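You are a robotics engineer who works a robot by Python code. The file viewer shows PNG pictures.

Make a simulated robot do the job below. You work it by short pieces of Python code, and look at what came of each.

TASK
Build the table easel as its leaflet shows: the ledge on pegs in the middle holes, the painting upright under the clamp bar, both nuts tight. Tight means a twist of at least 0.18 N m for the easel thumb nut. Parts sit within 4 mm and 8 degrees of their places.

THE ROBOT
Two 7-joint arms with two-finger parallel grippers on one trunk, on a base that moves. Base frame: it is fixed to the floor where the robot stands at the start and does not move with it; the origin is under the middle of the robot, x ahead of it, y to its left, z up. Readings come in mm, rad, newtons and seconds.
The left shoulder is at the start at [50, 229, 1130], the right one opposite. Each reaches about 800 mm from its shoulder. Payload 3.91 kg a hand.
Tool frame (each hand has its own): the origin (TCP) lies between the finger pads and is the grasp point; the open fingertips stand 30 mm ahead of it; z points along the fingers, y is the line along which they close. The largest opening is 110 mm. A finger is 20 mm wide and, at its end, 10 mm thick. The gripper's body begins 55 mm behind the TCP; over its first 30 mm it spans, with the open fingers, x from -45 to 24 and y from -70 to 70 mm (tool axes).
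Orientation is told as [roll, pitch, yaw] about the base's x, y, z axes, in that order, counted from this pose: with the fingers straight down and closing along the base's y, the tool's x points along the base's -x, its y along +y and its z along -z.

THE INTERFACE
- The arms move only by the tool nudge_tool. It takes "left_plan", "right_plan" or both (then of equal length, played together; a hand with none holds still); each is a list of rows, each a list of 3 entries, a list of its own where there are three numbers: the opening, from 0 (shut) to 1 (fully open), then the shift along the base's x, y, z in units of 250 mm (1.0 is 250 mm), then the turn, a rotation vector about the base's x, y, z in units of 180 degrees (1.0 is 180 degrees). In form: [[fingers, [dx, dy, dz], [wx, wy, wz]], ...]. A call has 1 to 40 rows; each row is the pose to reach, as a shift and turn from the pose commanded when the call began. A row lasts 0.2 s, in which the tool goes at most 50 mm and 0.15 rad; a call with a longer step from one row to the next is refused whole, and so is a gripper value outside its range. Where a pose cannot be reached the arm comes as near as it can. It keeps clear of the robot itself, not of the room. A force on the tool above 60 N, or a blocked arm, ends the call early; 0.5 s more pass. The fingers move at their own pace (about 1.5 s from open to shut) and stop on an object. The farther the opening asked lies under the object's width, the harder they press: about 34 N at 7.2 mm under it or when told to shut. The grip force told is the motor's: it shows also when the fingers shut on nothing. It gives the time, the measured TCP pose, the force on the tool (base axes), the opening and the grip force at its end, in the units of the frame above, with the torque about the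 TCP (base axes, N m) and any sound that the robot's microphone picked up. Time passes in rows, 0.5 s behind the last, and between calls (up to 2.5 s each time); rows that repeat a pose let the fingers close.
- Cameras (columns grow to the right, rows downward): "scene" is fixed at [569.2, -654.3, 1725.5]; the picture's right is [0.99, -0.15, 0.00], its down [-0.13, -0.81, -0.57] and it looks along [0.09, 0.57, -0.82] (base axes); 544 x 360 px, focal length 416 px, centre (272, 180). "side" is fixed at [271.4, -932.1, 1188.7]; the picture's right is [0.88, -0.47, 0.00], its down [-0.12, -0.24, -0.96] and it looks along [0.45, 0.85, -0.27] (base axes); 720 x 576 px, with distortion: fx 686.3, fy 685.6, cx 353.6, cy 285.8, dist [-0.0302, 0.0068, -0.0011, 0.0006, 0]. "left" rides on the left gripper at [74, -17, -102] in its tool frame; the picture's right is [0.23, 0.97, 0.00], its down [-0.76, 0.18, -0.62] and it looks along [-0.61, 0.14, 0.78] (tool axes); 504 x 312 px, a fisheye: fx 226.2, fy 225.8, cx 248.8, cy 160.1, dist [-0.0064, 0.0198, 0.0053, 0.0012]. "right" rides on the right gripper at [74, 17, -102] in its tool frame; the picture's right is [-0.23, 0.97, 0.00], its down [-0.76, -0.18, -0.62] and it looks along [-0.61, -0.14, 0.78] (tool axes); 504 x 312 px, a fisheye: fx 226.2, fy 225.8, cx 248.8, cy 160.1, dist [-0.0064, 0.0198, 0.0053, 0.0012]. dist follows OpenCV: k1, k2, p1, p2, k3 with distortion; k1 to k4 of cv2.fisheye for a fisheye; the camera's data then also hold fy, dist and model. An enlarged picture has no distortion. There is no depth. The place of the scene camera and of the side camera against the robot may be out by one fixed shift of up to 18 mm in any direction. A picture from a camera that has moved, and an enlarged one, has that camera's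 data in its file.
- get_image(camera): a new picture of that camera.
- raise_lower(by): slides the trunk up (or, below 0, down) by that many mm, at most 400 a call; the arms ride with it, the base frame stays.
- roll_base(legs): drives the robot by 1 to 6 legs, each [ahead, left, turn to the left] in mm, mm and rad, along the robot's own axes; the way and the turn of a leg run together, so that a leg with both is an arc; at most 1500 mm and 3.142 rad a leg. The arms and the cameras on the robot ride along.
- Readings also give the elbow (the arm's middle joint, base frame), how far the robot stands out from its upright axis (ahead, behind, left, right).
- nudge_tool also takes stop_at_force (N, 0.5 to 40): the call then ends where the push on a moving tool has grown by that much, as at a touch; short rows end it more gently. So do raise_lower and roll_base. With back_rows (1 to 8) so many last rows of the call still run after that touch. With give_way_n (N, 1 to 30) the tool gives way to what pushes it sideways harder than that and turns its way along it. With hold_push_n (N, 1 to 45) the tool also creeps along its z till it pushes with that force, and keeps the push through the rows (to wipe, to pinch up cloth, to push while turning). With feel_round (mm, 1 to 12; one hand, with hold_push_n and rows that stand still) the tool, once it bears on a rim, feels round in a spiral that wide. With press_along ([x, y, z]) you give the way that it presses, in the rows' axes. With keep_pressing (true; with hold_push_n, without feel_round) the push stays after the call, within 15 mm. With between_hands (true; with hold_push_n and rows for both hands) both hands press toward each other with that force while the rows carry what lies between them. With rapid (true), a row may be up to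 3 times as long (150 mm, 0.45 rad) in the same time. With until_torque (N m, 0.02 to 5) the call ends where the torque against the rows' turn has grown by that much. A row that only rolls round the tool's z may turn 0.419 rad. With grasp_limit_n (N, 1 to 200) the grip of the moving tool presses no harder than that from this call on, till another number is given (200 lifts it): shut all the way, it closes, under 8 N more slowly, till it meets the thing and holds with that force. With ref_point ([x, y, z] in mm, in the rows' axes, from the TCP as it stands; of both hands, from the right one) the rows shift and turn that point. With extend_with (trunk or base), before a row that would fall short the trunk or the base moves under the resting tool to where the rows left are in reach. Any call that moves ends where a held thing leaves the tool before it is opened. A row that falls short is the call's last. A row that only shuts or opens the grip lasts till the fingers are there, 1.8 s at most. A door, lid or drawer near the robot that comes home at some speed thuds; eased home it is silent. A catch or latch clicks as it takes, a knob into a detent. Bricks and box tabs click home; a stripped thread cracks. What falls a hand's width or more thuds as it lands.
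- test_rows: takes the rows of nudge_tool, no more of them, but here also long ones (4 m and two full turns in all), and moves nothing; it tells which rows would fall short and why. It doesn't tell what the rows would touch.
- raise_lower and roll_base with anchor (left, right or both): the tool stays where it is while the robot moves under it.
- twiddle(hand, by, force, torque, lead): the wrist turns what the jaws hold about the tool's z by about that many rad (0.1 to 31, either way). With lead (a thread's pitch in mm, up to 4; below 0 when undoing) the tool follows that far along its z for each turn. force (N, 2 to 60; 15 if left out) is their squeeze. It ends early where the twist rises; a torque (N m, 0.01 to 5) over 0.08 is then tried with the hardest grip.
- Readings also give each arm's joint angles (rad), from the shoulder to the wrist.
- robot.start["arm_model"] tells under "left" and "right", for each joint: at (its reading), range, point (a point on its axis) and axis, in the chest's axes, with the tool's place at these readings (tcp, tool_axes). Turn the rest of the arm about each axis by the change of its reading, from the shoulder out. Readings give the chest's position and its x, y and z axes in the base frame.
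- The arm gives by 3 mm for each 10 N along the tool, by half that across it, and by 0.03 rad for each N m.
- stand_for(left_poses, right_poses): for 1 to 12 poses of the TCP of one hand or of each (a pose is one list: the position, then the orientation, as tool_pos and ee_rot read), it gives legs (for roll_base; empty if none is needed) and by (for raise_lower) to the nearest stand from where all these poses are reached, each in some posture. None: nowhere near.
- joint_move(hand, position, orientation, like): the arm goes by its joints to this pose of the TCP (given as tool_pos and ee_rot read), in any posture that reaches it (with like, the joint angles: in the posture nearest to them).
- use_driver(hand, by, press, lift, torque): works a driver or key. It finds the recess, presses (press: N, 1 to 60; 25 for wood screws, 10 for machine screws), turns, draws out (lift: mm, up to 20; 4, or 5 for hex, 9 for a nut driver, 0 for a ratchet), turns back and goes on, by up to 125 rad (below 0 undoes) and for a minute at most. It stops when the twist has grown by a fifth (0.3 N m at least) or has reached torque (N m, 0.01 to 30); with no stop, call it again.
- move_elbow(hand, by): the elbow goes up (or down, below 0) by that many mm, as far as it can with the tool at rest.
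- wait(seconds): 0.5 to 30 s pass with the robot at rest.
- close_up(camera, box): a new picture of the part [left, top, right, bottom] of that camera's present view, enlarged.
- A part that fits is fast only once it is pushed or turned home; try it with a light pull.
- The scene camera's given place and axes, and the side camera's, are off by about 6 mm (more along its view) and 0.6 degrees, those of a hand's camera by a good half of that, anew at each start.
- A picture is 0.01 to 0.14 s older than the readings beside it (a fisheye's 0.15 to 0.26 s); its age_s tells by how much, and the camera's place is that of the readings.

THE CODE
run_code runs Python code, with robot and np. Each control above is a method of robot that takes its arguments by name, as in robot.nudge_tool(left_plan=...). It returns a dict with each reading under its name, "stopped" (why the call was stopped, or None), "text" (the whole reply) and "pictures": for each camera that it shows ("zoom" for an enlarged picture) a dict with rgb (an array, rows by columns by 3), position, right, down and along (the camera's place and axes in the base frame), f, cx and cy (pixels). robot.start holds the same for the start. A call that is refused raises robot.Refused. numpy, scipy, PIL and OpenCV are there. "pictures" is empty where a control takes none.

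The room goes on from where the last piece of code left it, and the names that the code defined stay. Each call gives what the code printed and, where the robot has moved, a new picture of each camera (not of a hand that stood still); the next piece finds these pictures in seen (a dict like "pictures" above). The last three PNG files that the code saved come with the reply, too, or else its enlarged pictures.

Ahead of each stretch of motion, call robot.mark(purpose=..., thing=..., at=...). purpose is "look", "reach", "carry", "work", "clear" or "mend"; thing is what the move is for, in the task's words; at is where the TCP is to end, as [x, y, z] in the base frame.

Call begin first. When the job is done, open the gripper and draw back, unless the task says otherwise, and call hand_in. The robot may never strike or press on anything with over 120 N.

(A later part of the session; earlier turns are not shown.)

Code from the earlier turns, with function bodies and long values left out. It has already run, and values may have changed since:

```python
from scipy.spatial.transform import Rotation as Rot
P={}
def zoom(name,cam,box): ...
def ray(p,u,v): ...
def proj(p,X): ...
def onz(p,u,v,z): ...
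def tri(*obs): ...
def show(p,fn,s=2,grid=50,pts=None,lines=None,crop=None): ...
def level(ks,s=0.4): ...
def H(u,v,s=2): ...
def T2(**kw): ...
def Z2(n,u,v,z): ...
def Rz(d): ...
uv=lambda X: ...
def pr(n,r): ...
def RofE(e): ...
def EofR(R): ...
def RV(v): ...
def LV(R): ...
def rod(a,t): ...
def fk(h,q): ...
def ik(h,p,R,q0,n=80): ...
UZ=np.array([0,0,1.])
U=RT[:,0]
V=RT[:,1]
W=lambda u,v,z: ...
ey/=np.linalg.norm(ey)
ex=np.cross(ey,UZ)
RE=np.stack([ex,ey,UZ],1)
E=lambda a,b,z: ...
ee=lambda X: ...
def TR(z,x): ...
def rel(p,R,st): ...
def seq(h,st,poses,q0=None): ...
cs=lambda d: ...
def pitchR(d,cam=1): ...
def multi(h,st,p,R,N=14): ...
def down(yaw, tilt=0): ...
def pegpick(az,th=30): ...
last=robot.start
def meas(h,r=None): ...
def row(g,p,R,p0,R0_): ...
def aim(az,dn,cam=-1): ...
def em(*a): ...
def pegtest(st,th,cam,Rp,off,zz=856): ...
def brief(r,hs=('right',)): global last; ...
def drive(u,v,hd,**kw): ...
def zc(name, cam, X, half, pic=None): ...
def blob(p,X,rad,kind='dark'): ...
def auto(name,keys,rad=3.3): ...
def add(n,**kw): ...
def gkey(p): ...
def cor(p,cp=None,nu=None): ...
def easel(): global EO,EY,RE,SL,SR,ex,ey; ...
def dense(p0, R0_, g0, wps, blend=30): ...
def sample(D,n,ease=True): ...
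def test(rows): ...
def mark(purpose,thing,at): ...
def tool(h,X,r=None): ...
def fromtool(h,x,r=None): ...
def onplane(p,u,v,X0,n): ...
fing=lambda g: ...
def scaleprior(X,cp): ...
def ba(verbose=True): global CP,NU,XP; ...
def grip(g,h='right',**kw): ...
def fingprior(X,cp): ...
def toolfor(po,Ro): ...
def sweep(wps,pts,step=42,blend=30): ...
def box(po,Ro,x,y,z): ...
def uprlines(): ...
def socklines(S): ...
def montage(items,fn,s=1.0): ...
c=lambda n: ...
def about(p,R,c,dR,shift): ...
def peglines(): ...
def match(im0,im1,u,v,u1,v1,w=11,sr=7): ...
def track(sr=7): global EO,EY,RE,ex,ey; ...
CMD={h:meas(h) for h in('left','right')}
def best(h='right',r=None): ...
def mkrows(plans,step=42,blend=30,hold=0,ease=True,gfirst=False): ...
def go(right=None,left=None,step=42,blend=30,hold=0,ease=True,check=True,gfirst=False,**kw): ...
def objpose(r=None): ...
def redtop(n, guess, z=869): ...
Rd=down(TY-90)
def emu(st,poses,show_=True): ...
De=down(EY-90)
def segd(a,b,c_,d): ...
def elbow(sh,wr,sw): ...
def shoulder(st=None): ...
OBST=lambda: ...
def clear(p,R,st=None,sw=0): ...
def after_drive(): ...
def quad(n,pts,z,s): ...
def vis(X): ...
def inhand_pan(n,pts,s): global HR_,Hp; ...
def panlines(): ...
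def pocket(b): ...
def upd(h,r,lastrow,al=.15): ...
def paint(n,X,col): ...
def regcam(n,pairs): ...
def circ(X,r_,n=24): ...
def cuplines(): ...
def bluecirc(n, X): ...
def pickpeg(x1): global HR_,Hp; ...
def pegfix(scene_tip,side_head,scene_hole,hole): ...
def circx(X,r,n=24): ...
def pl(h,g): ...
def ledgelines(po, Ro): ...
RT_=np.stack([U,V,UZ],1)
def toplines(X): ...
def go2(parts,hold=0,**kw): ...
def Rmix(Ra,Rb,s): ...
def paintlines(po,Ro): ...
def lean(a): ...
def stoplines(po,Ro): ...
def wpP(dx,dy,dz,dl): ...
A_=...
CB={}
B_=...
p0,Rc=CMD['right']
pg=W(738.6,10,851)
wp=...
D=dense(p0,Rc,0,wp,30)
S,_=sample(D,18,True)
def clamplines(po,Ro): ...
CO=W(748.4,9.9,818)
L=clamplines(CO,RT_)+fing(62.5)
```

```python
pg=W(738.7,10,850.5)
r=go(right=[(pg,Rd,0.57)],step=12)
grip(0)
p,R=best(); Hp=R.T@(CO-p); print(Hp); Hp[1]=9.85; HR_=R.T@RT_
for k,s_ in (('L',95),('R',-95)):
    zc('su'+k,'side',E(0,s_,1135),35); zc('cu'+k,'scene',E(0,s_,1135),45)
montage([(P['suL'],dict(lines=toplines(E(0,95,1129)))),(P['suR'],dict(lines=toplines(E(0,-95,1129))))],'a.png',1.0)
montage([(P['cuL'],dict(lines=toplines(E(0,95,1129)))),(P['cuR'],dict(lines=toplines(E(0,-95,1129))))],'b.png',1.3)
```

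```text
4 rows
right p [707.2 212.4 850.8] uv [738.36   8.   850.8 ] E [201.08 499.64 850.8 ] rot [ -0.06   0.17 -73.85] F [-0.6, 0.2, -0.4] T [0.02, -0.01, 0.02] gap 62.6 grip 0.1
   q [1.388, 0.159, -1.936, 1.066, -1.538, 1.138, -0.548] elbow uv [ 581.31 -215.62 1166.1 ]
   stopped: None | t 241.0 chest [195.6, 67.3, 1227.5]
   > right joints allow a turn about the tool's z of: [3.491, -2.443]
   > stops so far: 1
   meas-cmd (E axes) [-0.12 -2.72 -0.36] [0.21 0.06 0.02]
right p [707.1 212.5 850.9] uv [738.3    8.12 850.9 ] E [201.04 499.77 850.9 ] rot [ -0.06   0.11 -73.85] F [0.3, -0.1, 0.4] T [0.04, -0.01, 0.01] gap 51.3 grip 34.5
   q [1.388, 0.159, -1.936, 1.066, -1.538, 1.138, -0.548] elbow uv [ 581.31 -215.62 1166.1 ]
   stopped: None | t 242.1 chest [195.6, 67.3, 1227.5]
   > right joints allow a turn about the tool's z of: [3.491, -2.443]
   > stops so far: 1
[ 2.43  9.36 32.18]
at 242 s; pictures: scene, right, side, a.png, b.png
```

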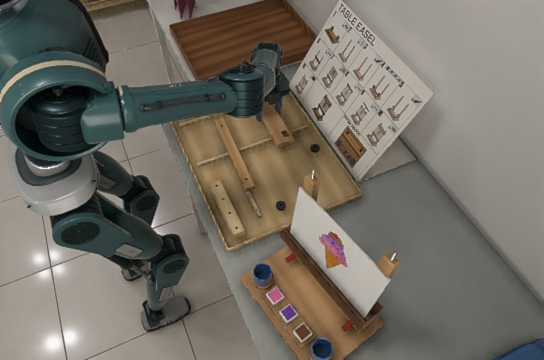

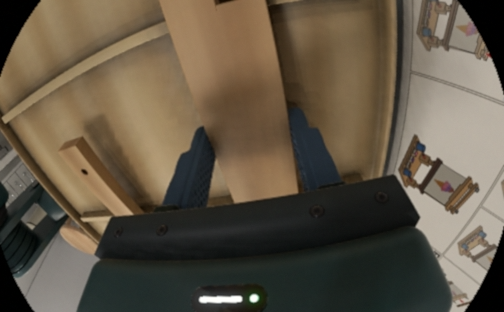

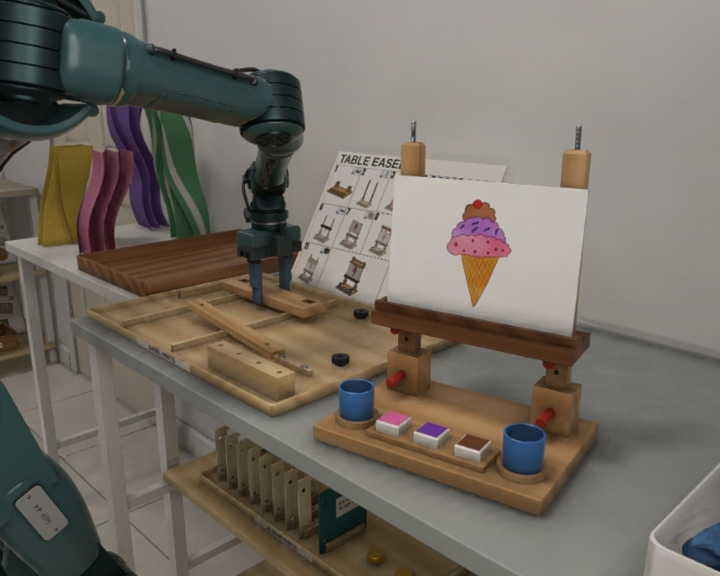

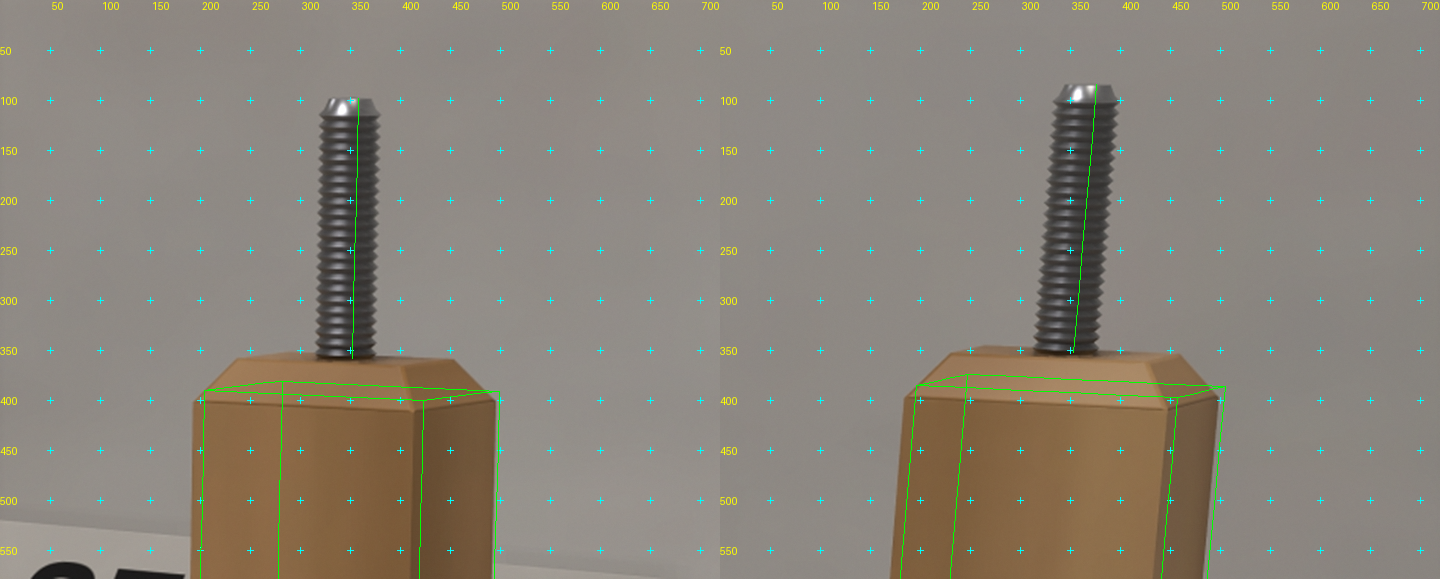

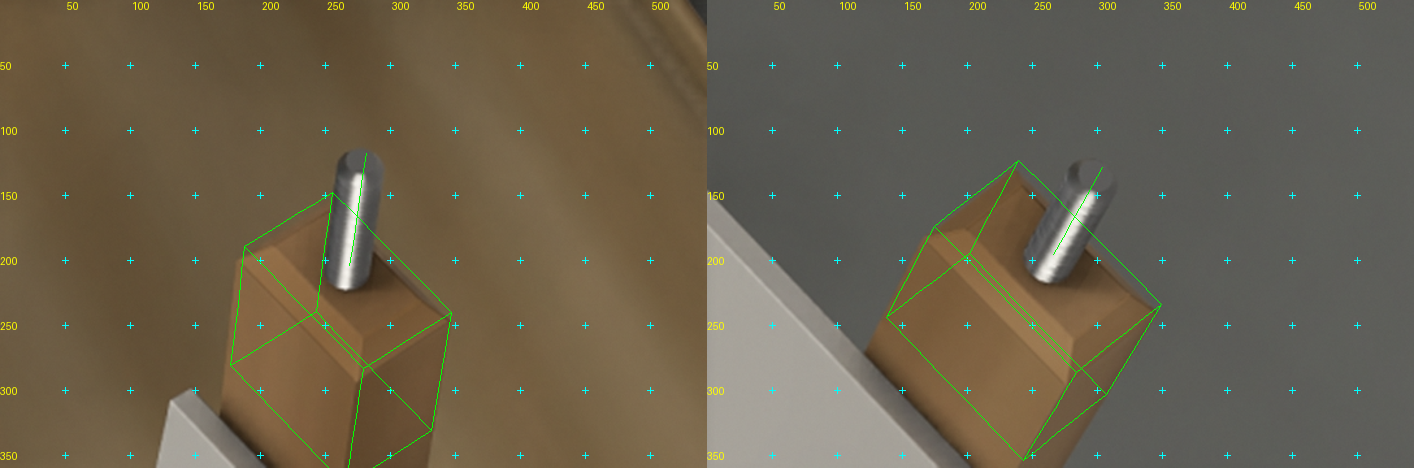

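```python
sL_,e=tri((c('suL'),350,98),(c('cuL'),*H(360,159,1.3))); sR_,e2=tri((c('suR'),367,85),(c('cuR'),*H(385,175,1.3))); print(ee(sL_),e,ee(sR_),e2)
mid=(sL_+sR_)/2; d=sL_-sR_; yawS=np.degrees(np.arctan2(-(d@ex),d@ey)); print(ee(mid),yawS,np.linalg.norm(d))
RS=Rz(yawS)@RE
p0,Rc=CMD['right']
tg=mid*[1,1,0]+ex*0.5-ey*0.6
pt,Rt=toolfor(tg+[0,0,1134],RS); hi=toolfor(tg+[0,0,1174],RS)[0]
wp=[(p0+[0,0,60],Rc,0),(W(650,-70,1110),Rc,0),(W(610,-220,1218),Rmix(Rc,Rt,.5),0),(hi,Rt,0)]
D=dense(p0,Rc,0,wp,50); S,_=sample(D,18,True)
for x in S:
    R=Rot.from_quat(x[3:7]).as_matrix(); po=x[:3]+R@Hp; Ro=R@HR_; print(ee(po+Ro@[0,-122,0]),clear(x[:3],R))
mark('carry','clamp bar',toolfor(tg+[0,0,1092],RS)[0])
r=go2([(wp,42,50,True),([(pt,Rt,0)],10,1,False)],hold=2)
po,Ro=objpose(); print(ee(po))
zc('sR','side',E(-10,-95,1130),50); zc('sL','side',E(-10,95,1130),50); zc('cR','scene',E(-10,-95,1135),55); zc('sM','side',E(-20,0,1120),80)
L=clamplines(po,Ro)
montage([(P['sL'],dict(lines=L,grid=0)),(P['sR'],dict(lines=L,grid=0))],'a.png',1.0)
show(c('cR'),'b.png',2,lines=L); show(c('sM'),'c.png',1.4,lines=L)
```

```text
[  -1.3    95.   1153.07] [0.2, 0.2] [  -1.75  -94.76 1153.02] [0.1, 0.1]
[  -1.53    0.12 1153.05] -0.13461079163884224 189.75778185743295
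[187.34 382.04 844.4 ] (130, 537)
[178.06 376.63 889.92] (109, 515)
[159.85 366.   931.82] (88, 488)
[139.03 353.84 972.17] (73, 460)
[ 118.2   341.69 1012.53] (68, 436)
[  97.57  328.3  1052.47] (71, 416)
[  79.05  304.96 1087.97] (79, 399)
[  63.92  272.04 1116.52] (94, 386)
[  49.65  237.31 1143.33] (119, 379)
[  35.81  201.48 1168.75] (150, 377)
[  25.73  158.64 1182.66] (182, 381)
[  20.5   112.28 1183.22] (189, 390)
[  16.18   65.74 1181.39] (187, 404)
[  11.86   19.22 1179.57] (184, 423)
[   7.54  -27.27 1177.74] (183, 446)
[   3.22  -73.73 1175.92] (186, 472)
[   0.2  -106.23 1174.64] (192, 493)
[  -1.31 -122.48 1174.  ] (195, 503)
27 rows
right p [ 752.7 -331.4 1165.6] uv [ 631.31 -527.1  1165.6 ] E [ -11.46   -2.97 1165.6 ] rot [ -0.23   0.06 -62.51] F [1.2, -0.3, -0.9] T [0.0, -0.03, -0.02] gap 51.3 grip 34.0
   q [2.162, 1.47, -1.826, 1.408, -1.567, 1.913, -1.747] elbow uv [ 350.3  -514.08 1258.  ]
   stopped: None | t 247.6 chest [195.5, 68.4, 1231.5]
   > right joints allow a turn about the tool's z of: [4.712, -1.222]
   > stops so far: 1
   meas-cmd (E axes) [-0.16 -0.28 -0.94] [-0.07  0.12 -0.13]
[  -1.25   -0.83 1133.03]
at 248 s; pictures: scene, right, side, a.png, b.png, c.png
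```

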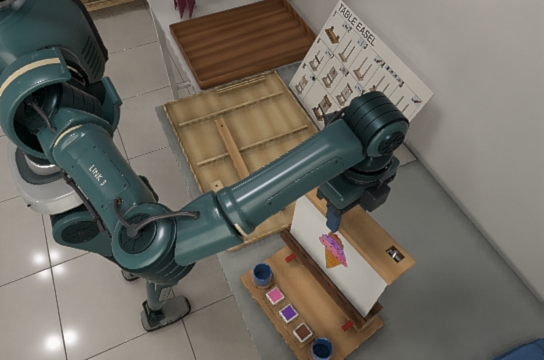

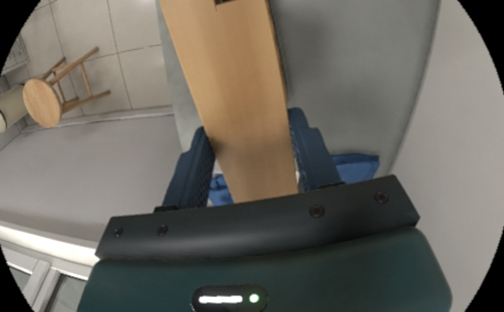

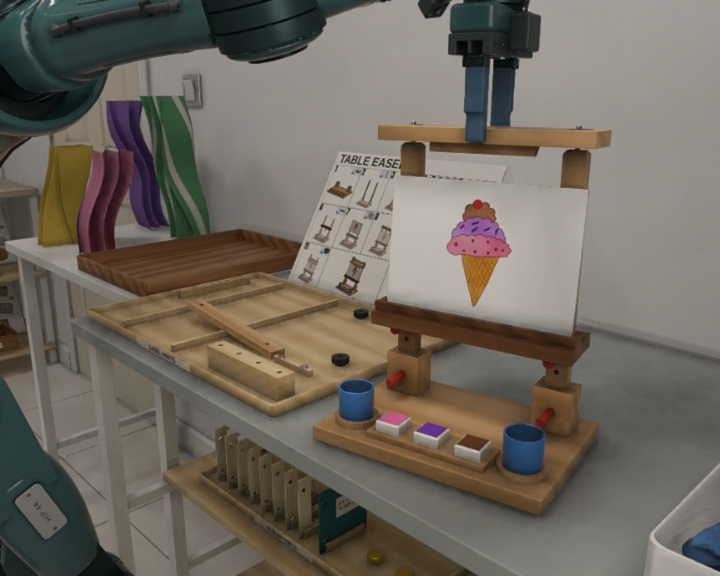

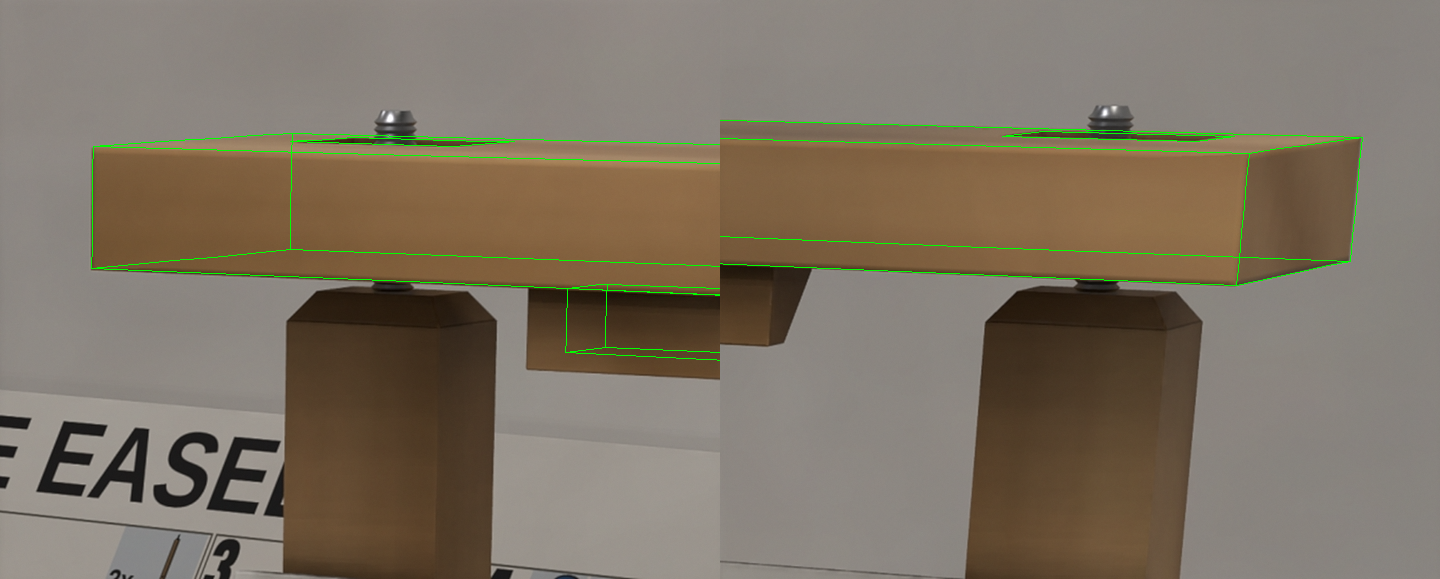

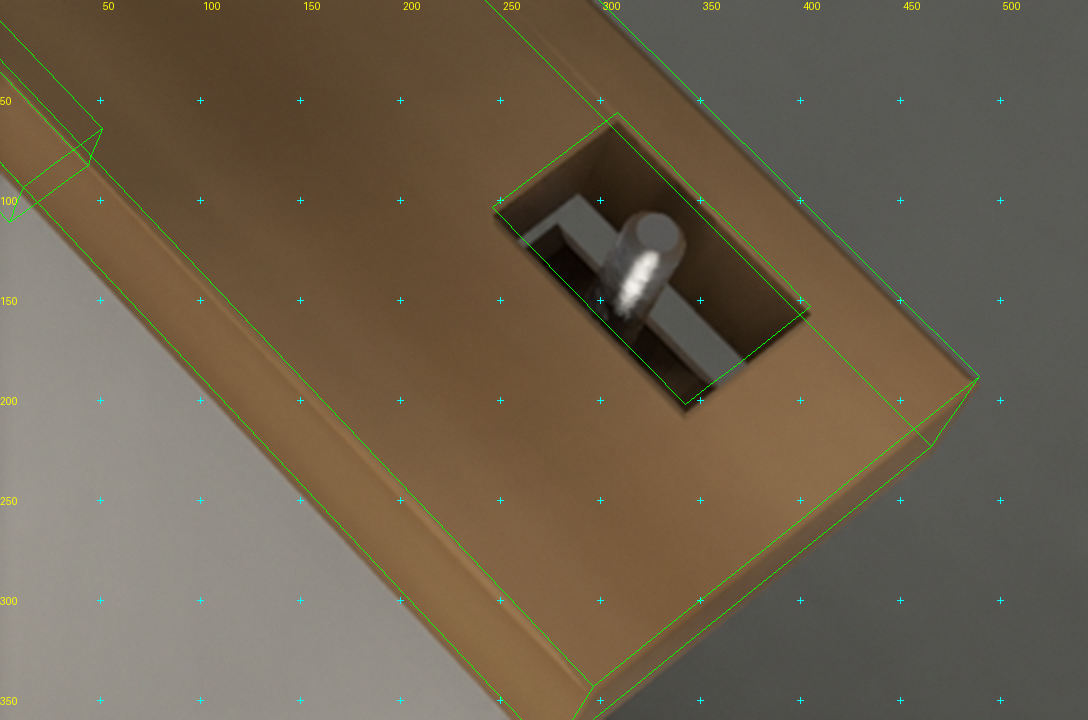

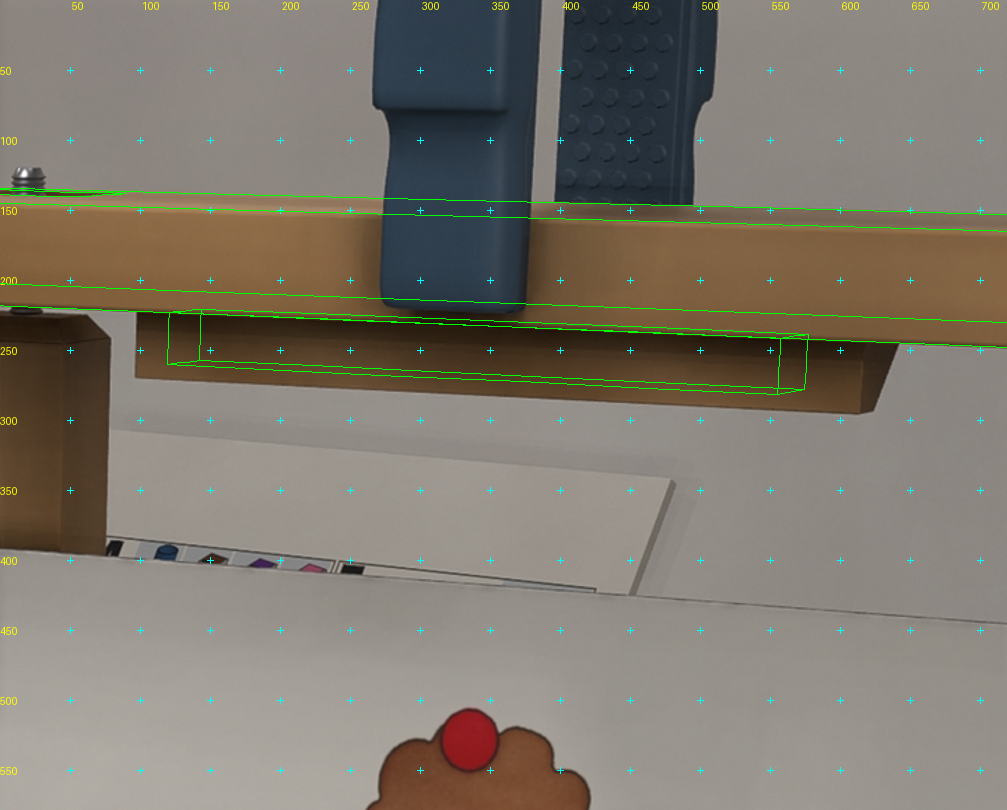

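```python
p0,Rc=CMD['right']
p1=p0+ex*0.5+ey*1.05
r=go2([([(p1-[0,0,3],Rc,0),(p1-[0,0,12],Rc,0)],3,1,False),([(p1-[0,0,38],Rc,0)],6.5,1,False),([(p1-[0,0,44.5],Rc,0)],1.3,1,False)],stop_at_force=3.5)
po,Ro=objpose(); print(ee(po))
zc('sR','side',E(-10,-95,1100),50); zc('sL','side',E(-10,95,1100),50); zc('cR','scene',E(-10,-95,1105),55)
L=clamplines(po,Ro)
montage([(P['sL'],dict(lines=L,grid=0)),(P['sR'],dict(lines=L,grid=0))],'a.png',1.0)
show(c('cR'),'b.png',1.5,lines=L)
```

```text
16 rows
right p [ 753.5 -329.1 1124.2] uv [ 632.72 -525.11 1124.2 ] E [  -9.68   -1.31 1124.2 ] rot [ -0.17   0.11 -62.4 ] F [0.7, 0.4, 1.1] T [0.05, 0.0, 0.03] gap 51.3 grip 33.9
   q [2.08, 1.511, -1.852, 1.461, -1.564, 1.803, -1.733] elbow uv [ 341.77 -515.15 1247.7 ]
   stopped: stopped in row 16 (right hand): the force on the tool changed by as much as was asked; the commanded pose now lies on the row's line, as far along as the tool got | t 251.7 chest [195.4, 68.5, 1231.5]
   > right joints allow a turn about the tool's z of: [4.712, -1.222]
   > stops so far: 1
   > stopped in row 16 (right hand): the force on the tool changed by as much as was asked; the commanded pose now lies on the row's line, as far along as the tool got
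   meas-cmd (E axes) [0.76 0.66 2.16] [-0.01  0.05 -0.01]
[   0.18    1.17 1091.51]
at 252 s; pictures: scene, right, side, a.png, b.png
```

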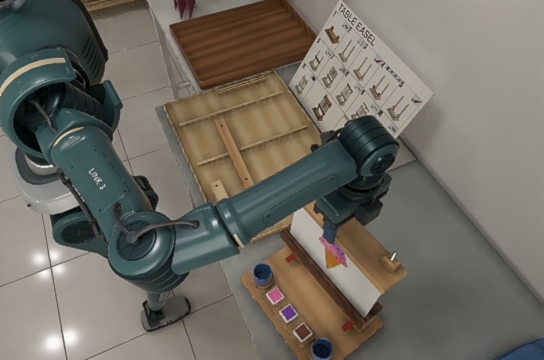

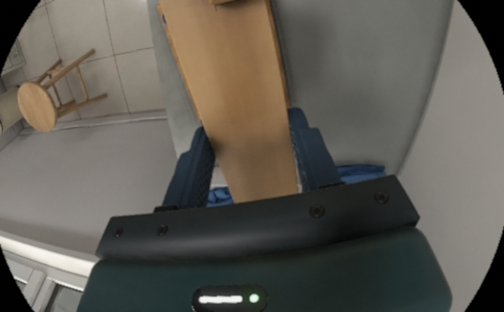

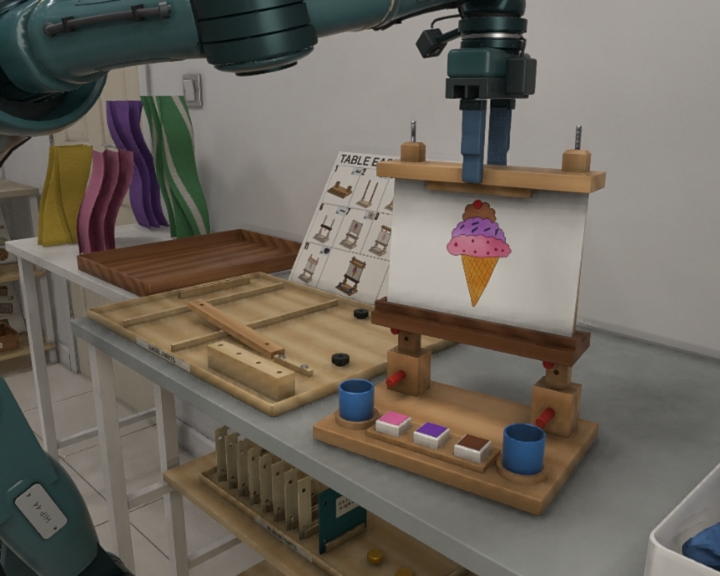

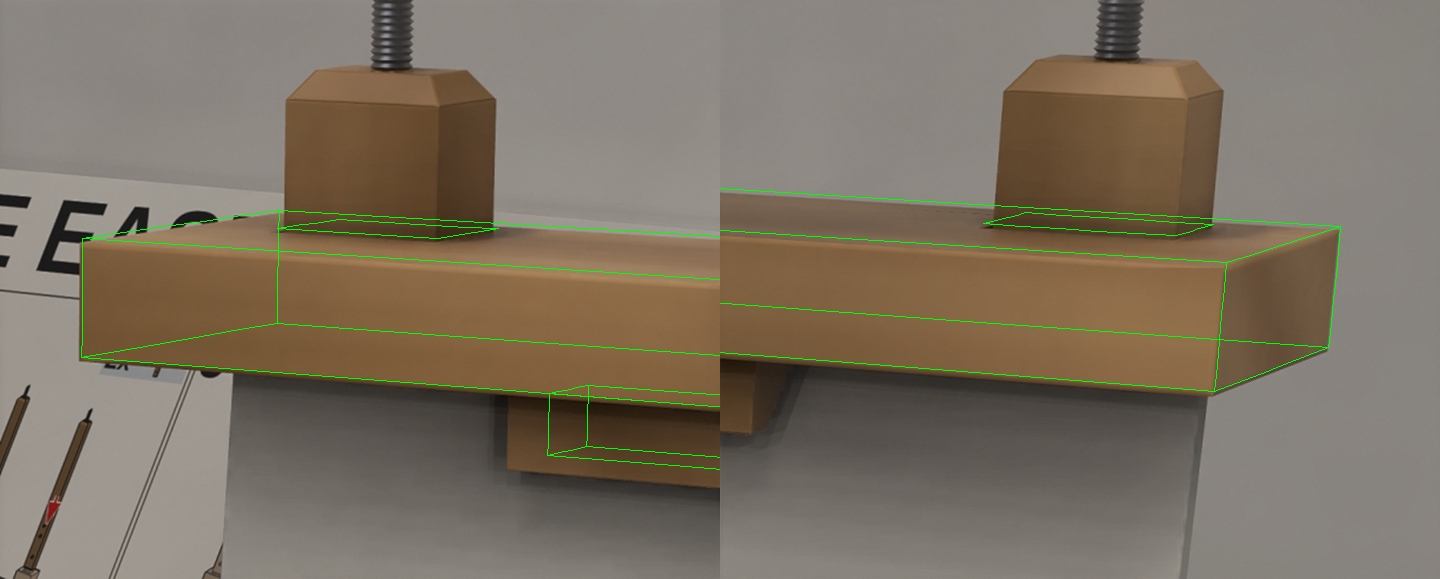

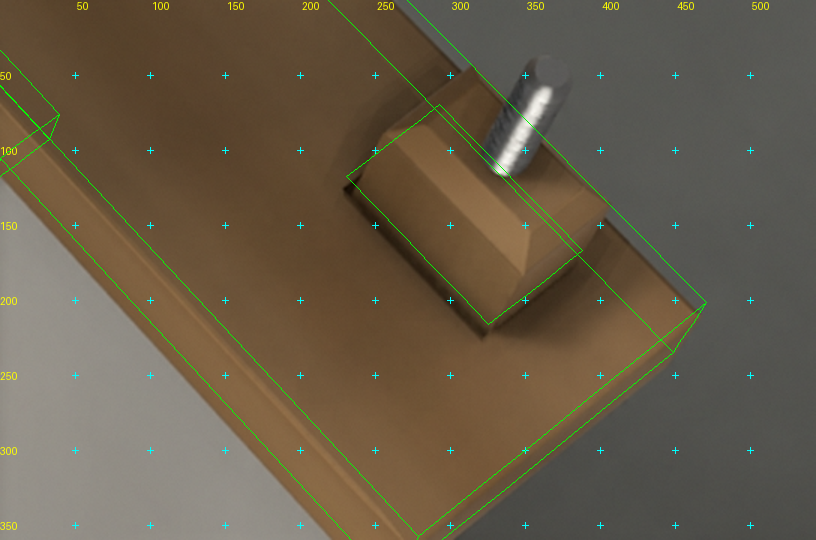

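```python
zc('cA','scene',W(590,-200,820),60); zc('sA','side',W(590,-210,820),50)
zc('cB','scene',W(596,15,838),60); zc('sB','side',W(596,15,835),50)
montage([(P['cA'],dict()),(P['cB'],dict())],'a.png',1.4); montage([(P['sA'],dict()),(P['sB'],dict())],'b.png',1.1)
```

```text
at 252 s; pictures: a.png, b.png
```

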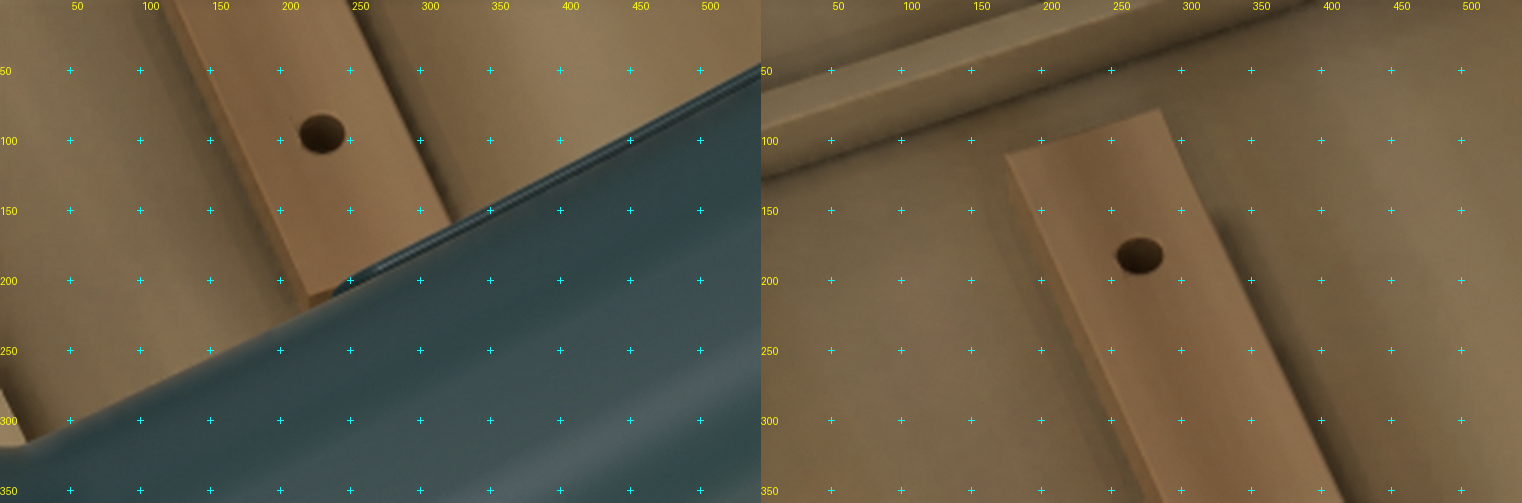

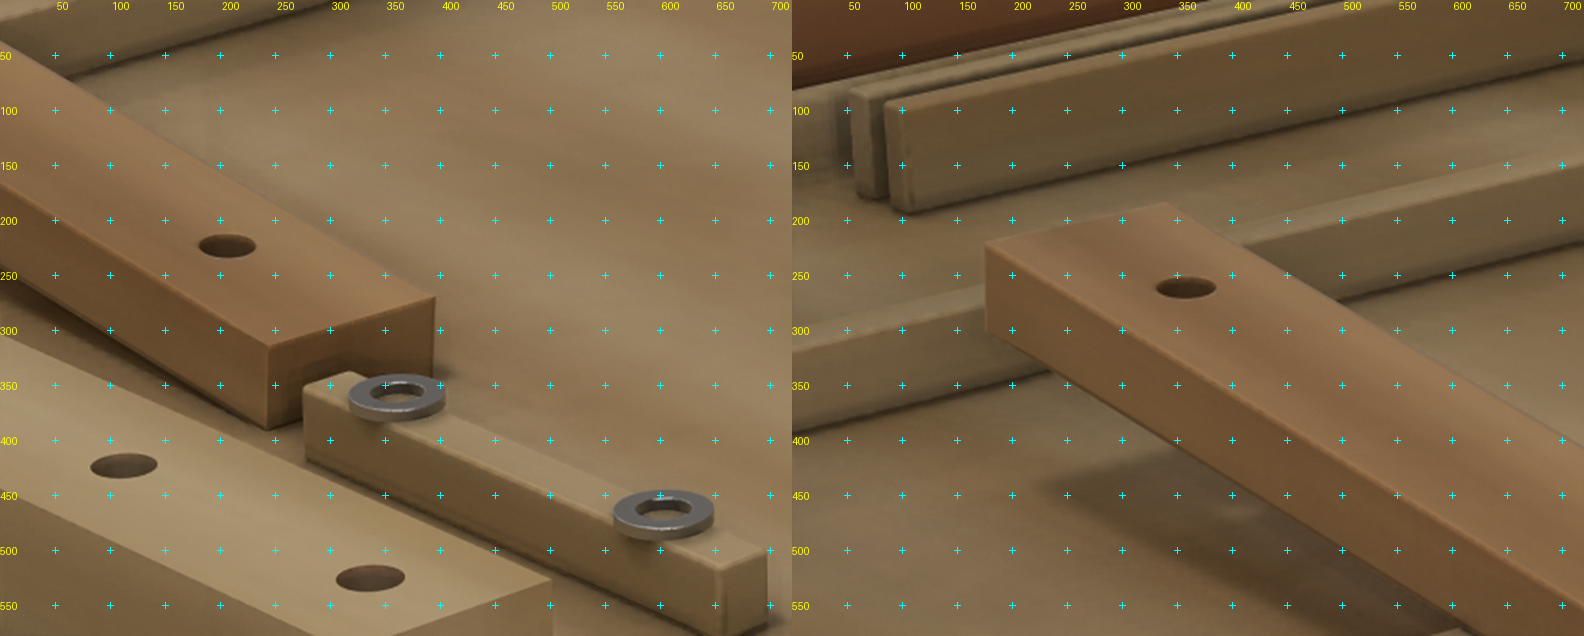

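```python
t2,e=tri((c('cA'),*H(322,134,1.4)),(c('sA'),*H(227,246,1.1))); print(uv(t2),e)
t1,e=tri((c('cB'),*H(1139.5-761,256,1.4)),(c('sB'),*H(1185.5-792,287.5,1.1))); print(uv(t1),e,np.linalg.norm(t1-t2))
for a,b in (((1005,155),(985,243)),((1161,108),(1166,201))):
    x,e=tri((c('cB'),*H(a[0]-761,a[1],1.4)),(c('sB'),*H(b[0]-792,b[1],1.1))); print(uv(x),e)
x,e=tri((c('cA'),*H(309,295,1.4)),(c('sA'),*H(268,346,1.1))); print(uv(x),e)
print(uv(onplane(c('sA'),*H(268,431,1.1),x,U)))
ty=(t1-t2)/np.linalg.norm(t1-t2); tx=np.cross(ty,UZ); tx/=np.linalg.norm(tx); tz=np.cross(tx,ty); RB=np.stack([tx,ty,tz],1); BO=(t1+t2)/2-tz*12
print(np.degrees(RT_.T@LV(RB@RT_.T)))
def barlines(po,Ro):
    L=box(po,Ro,(-13,13),(-122,122),(0,12))
    for s_ in (-95,95): L+=[[po+Ro@[3.7*np.cos(a),s_+3.7*np.sin(a),12] for a in np.linspace(0,2*np.pi,17)]]
    return L
L=barlines(BO,RB)
montage([(P['cA'],dict(lines=L,grid=0)),(P['cB'],dict(lines=L,grid=0))],'a.png',1.4); montage([(P['sA'],dict(lines=L,grid=0)),(P['sB'],dict(lines=L,grid=0))],'b.png',1.1)
```

```text
[ 590.61 -174.05  819.97] [0.1, 0.1]
[595.84  14.86 838.27] [0.0, 0.0] 189.8724610885962
[583.73  41.86 840.71] [0.0, 0.0]
[609.68  41.02 840.93] [0.3, 0.3]
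[ 577.16 -200.13  817.21] [0.0, 0.0]
[ 577.16 -199.47  805.67]
[ 5.53 -0.08 -1.59]
at 252 s; pictures: a.png, b.png
```

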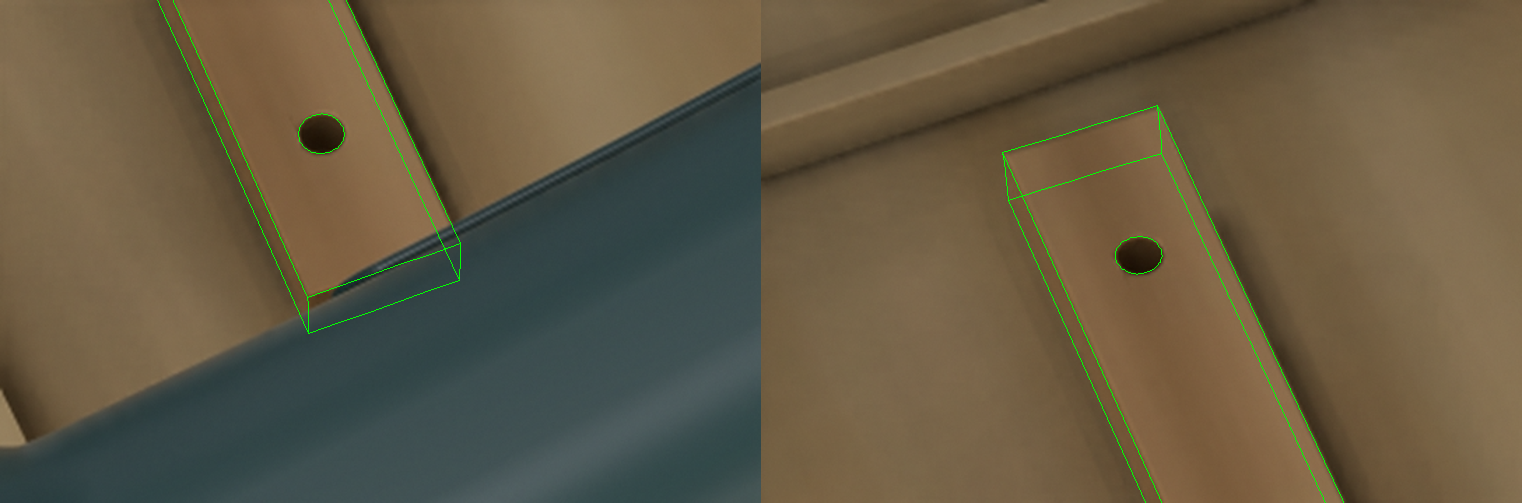

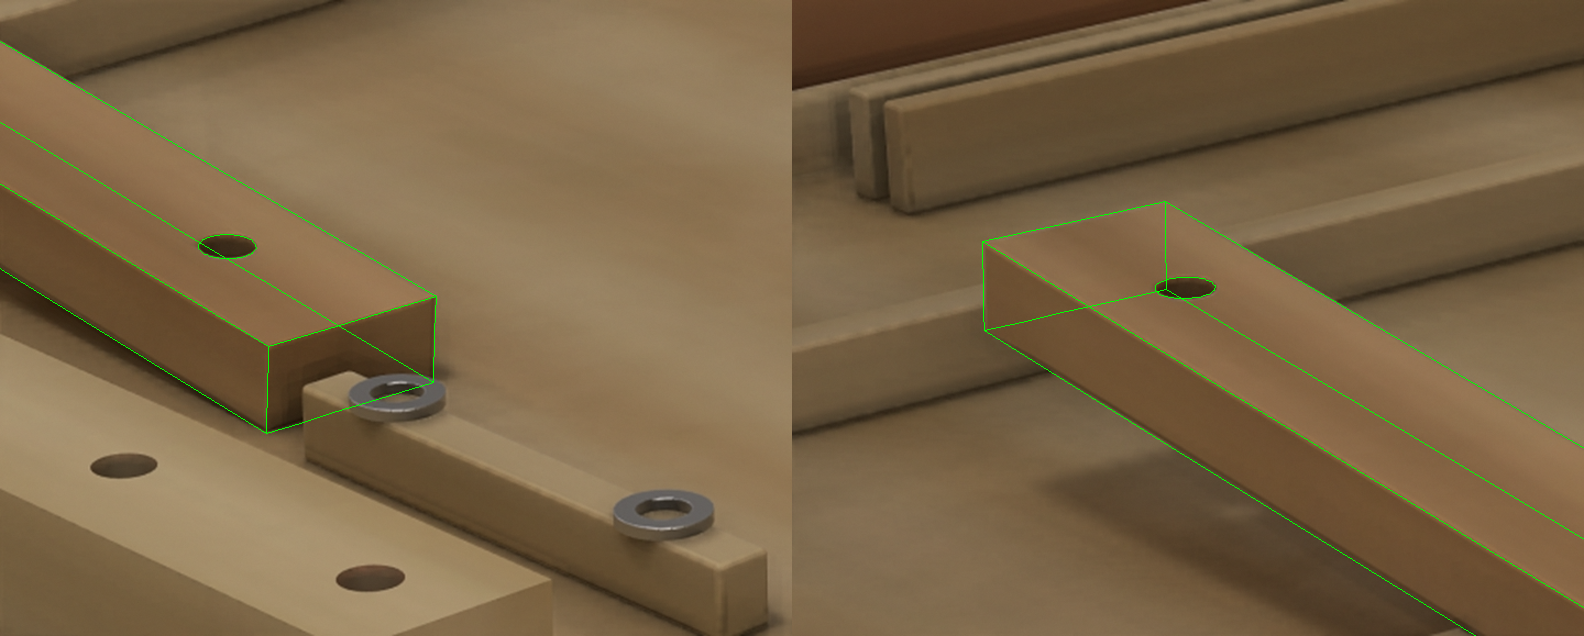

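```python
def boxd(X):
    # distance from a point to the built easel
    q=ee(X); B=[((-8,8),(83,107),(870,1155)),((-8,8),(-107,-83),(870,1155)),((-38,15),(-122,122),(1082,1108)),((-47,16),(-122,122),(914,944)),((-28,-8),(-113,113),(930,1092))]
    if TOPBAR: B.append(((-15,13),(-122,122),(1128,1142)))
    return min(np.linalg.norm([max(lo-x,0,x-hi) for x,(lo,hi) in zip(q,b)]) for b in B)
TOPBAR=False
def clear2(p,R,st=None,sw=0):
    sh=shoulder(st);wr=p-R[:,2]*190;el,L=elbow(sh,wr,sw)
    d=min([boxd(el)-55]+[boxd(el+(wr-el)*s)-42 for s in np.linspace(0,1,13)]+[boxd(el+(sh-el)*s)-50 for s in np.linspace(0,1,7)])
    return round(d),round(L),uv(el).round()
sh=shoulder()
for p,el in ((W(738.4,8,850.8),W(581.3,-215.6,1166.1)),(W(624.4,-545.6,964),W(335.1,-517,1227.9)),(W(640.35,-9.9,963.9),W(571.4,-300.2,1179.5)),(W(632.7,-525,1124),W(341.8,-515,1247.7))):
    print(uv(el),[(sw,uv(elbow(sh,p+[0,0,190],sw)[0]).round()) for sw in (0,10,20)])
Rgb=RB@RT_.T@Rd
TOPBAR=True
for nm,p,R in (('bar',BO+tz*31,Rgb),('W1',W(579,-223,843),Rd),('W2',W(578,-275,843),Rd),('N1',W(638,-284,838),Rd),('N2',W(803,-150,838),Rd)):
    print(nm,[clear2(p,R,sw=sw) for sw in (0,15,30,50)])
```

```text
[ 581.3 -215.6 1166.1] [(0, array([ 572., -224., 1134.])), (10, array([ 579., -219., 1157.])), (20, array([ 583., -210., 1178.]))]
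[ 335.1 -517.  1227.9] [(0, array([ 328., -516., 1192.])), (10, array([ 333., -517., 1223.])), (20, array([ 342., -515., 1254.]))]
[ 571.4 -300.2 1179.5] [(0, array([ 572., -300., 1191.])), (10, array([ 577., -294., 1229.])), (20, array([ 578., -282., 1266.]))]
[ 341.8 -515.  1247.7] [(0, array([ 335., -514., 1274.])), (10, array([ 333., -508., 1306.])), (20, array([ 334., -498., 1337.]))]
bar [(17, 387, array([ 521., -376., 1130.])), (29, 387, array([ 547., -358., 1183.])), (71, 387, array([ 566., -327., 1233.])), (147, 387, array([ 578., -266., 1287.]))]
W1 [(60, 361, array([ 426., -464., 1128.])), (45, 361, array([ 461., -457., 1181.])), (49, 361, array([ 495., -433., 1231.])), (69, 361, array([ 533., -380., 1285.]))]
W2 [(53, 366, array([ 384., -484., 1128.])), (42, 366, array([ 420., -483., 1181.])), (35, 366, array([ 456., -466., 1231.])), (45, 366, array([ 502., -420., 1285.]))]
N1 [(19, 420, array([ 420., -467., 1126.])), (9, 420, array([ 449., -465., 1177.])), (10, 420, array([ 479., -448., 1223.])), (25, 420, array([ 516., -405., 1275.]))]
N2 [(65, 567, array([ 558., -294., 1128.])), (68, 567, array([ 568., -288., 1155.])), (83, 567, array([ 577., -276., 1181.])), (115, 567, array([ 585., -249., 1209.]))]
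at 252 s; pictures: none, as the robot has not moved
```

```python
x,y,th_=last['robot x, y, heading']; print(uv([x,y,0]),np.degrees(th_),uv(shoulder()),last['trunk travel left (down, up)'] if 'trunk travel left (down, up)' in last else '')
T_=(('bar',BO+tz*31,Rgb),('W1',W(579,-223,843),Rd),('W2',W(578,-275,843),Rd),('N1',W(638,-284,838),Rd),('N2',W(803,-150,838),Rd),('Ls',E(-1.5,95,1180),De),('Rs',E(-1.5,-95,1185),De))
for st in [(207,11,21.5,100),(207,11,21.5,150),(207,11,14,150),(207,41,21.5,150),(177,11,21.5,150),(207,11,21.5,40),(190,100,16,100)]:
    print(st,[(nm,min(clear2(p,R,st,sw)[0] for sw in (0,10,20)),clear2(p,R,st)[1]) for nm,p,R in T_])
```

```text
[207.13  11.21   0.  ] 21.48591731740587 [ 277.19 -211.92 1231.5 ] [-453.0, 50.0]
(207, 11, 21.5, 100) [('bar', 15, 386), ('W1', 43, 360), ('W2', 38, 364), ('N1', 7, 419), ('N2', 63, 566), ('Ls', 166, 429), ('Rs', 169, 573)]
(207, 11, 21.5, 150) [('bar', 35, 413), ('W1', 48, 389), ('W2', 39, 393), ('N1', 11, 445), ('N2', 90, 585), ('Ls', 170, 416), ('Rs', 174, 563)]
(207, 11, 14, 150) [('bar', 54, 438), ('W1', 57, 413), ('W2', 43, 415), ('N1', 17, 468), ('N2', 178, 613), ('Ls', 170, 437), ('Rs', 174, 578)]
(207, 41, 21.5, 150) [('bar', 50, 406), ('W1', 62, 391), ('W2', 51, 399), ('N1', 23, 451), ('N2', 102, 583), ('Ls', 170, 432), ('Rs', 173, 585)]
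(177, 11, 21.5, 150) [('bar', 57, 436), ('W1', 60, 413), ('W2', 46, 417), ('N1', 20, 470), ('N2', 181, 612), ('Ls', 170, 441), ('Rs', 173, 584)]
(207, 11, 21.5, 40) [('bar', 4, 359), ('W1', 42, 331), ('W2', 40, 335), ('N1', 7, 393), ('N2', 41, 547), ('Ls', 159, 452), ('Rs', 161, 591)]
(190, 100, 16, 100) [('bar', 96, 403), ('W1', 95, 403), ('W2', 74, 418), ('N1', 49, 473), ('N2', 162, 599), ('Ls', 166, 505), ('Rs', 156, 659)]
at 252 s; pictures: none, as the robot has not moved
```

```python
TOPBAR=False
p0,Rc=CMD['right']
mark('clear','clamp bar',p0+[0,0,40])
grip(0.57)
brief(robot.raise_lower(by=40)); after_drive()
p0,Rc=CMD['right']
pg=BO+tz*31
mark('reach','top bar',pg)
wp=[(E(-45,15,1200),De,0.5),(W(580,-320,1185),Rmix(De,Rgb,.3),0.33),(pg+[0,0,150]-V*30,Rgb,0.33),(pg+tz*26,Rgb,0.33)]
D=dense(p0,Rc,0,wp,40); S,_=sample(D,18,True)
print([min(clear2(x[:3],Rot.from_quat(x[3:7]).as_matrix(),sw=sw)[0] for sw in (-5,0,10)) for x in S])
r=go(right=wp,blend=40,hold=2)
zc('s16','side',pg-[0,0,10],60); zc('r16','right',pg-[0,0,20],70)
L=barlines(BO,RB)+fing(36.5)
show(c('s16'),'a.png',1.2,lines=L,grid=0); show(c('r16'),'b.png',1.4,lines=L,grid=0)
```

```text
right p [ 753.5 -329.1 1124.1] uv [ 632.72 -525.11 1124.1 ] E [  -9.68   -1.31 1124.1 ] rot [ -0.17   0.11 -62.4 ] F [-0.2, 0.3, -0.4] T [-0.02, 0.0, 0.01] gap 62.2 grip 0.1
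   q [2.079, 1.511, -1.852, 1.461, -1.564, 1.803, -1.735] elbow uv [ 341.77 -515.15 1247.7 ]
   stopped: None | t 252.2 chest [195.4, 68.5, 1231.5]
   > right joints allow a turn about the tool's z of: [4.712, -1.222]
   > stops so far: 1
right p [ 753.1 -328.6 1164.7] uv [ 632.47 -524.52 1164.7 ] E [  -9.8    -0.68 1164.7 ] rot [ -0.17   0.11 -62.4 ] F [-0.2, 0.1, -0.1] T [0.0, 0.01, 0.0] gap 62.2 grip 0.1
   q [2.082, 1.511, -1.852, 1.461, -1.564, 1.806, -1.735] elbow uv [ 342.   -515.43 1285.2 ]
   stopped: None | t 253.3 chest [195.8, 68.6, 1270.5]
   > stops so far: 1
[181, 194, 189, 185, 182, 182, 174, 158, 142, 127, 112, 98, 85, 66, 51, 39, 34, 32]
19 rows
right p [593.6  81.2 874.2] uv [592.84 -86.56 874.2 ] E [ 39.51 436.29 874.2 ] rot [  0.29   5.61 -75.4 ] F [0.3, 0.2, 0.4] T [-0.02, -0.03, -0.02] gap 36.2 grip 0.1
   q [1.412, 0.63, -2.086, 1.88, -1.911, 0.949, -0.08] elbow uv [ 543.45 -358.01 1220.5 ]
   stopped: None | t 257.2 chest [194.2, 67.9, 1270.2]
   > right joints allow a turn about the tool's z of: [3.316, -2.967]
   > stops so far: 1
   meas-cmd (E axes) [-1.21 -2.3   0.05] [-0.01 -0.19  0.08]
at 257 s; pictures: scene, right, left, side, a.png, b.png
```

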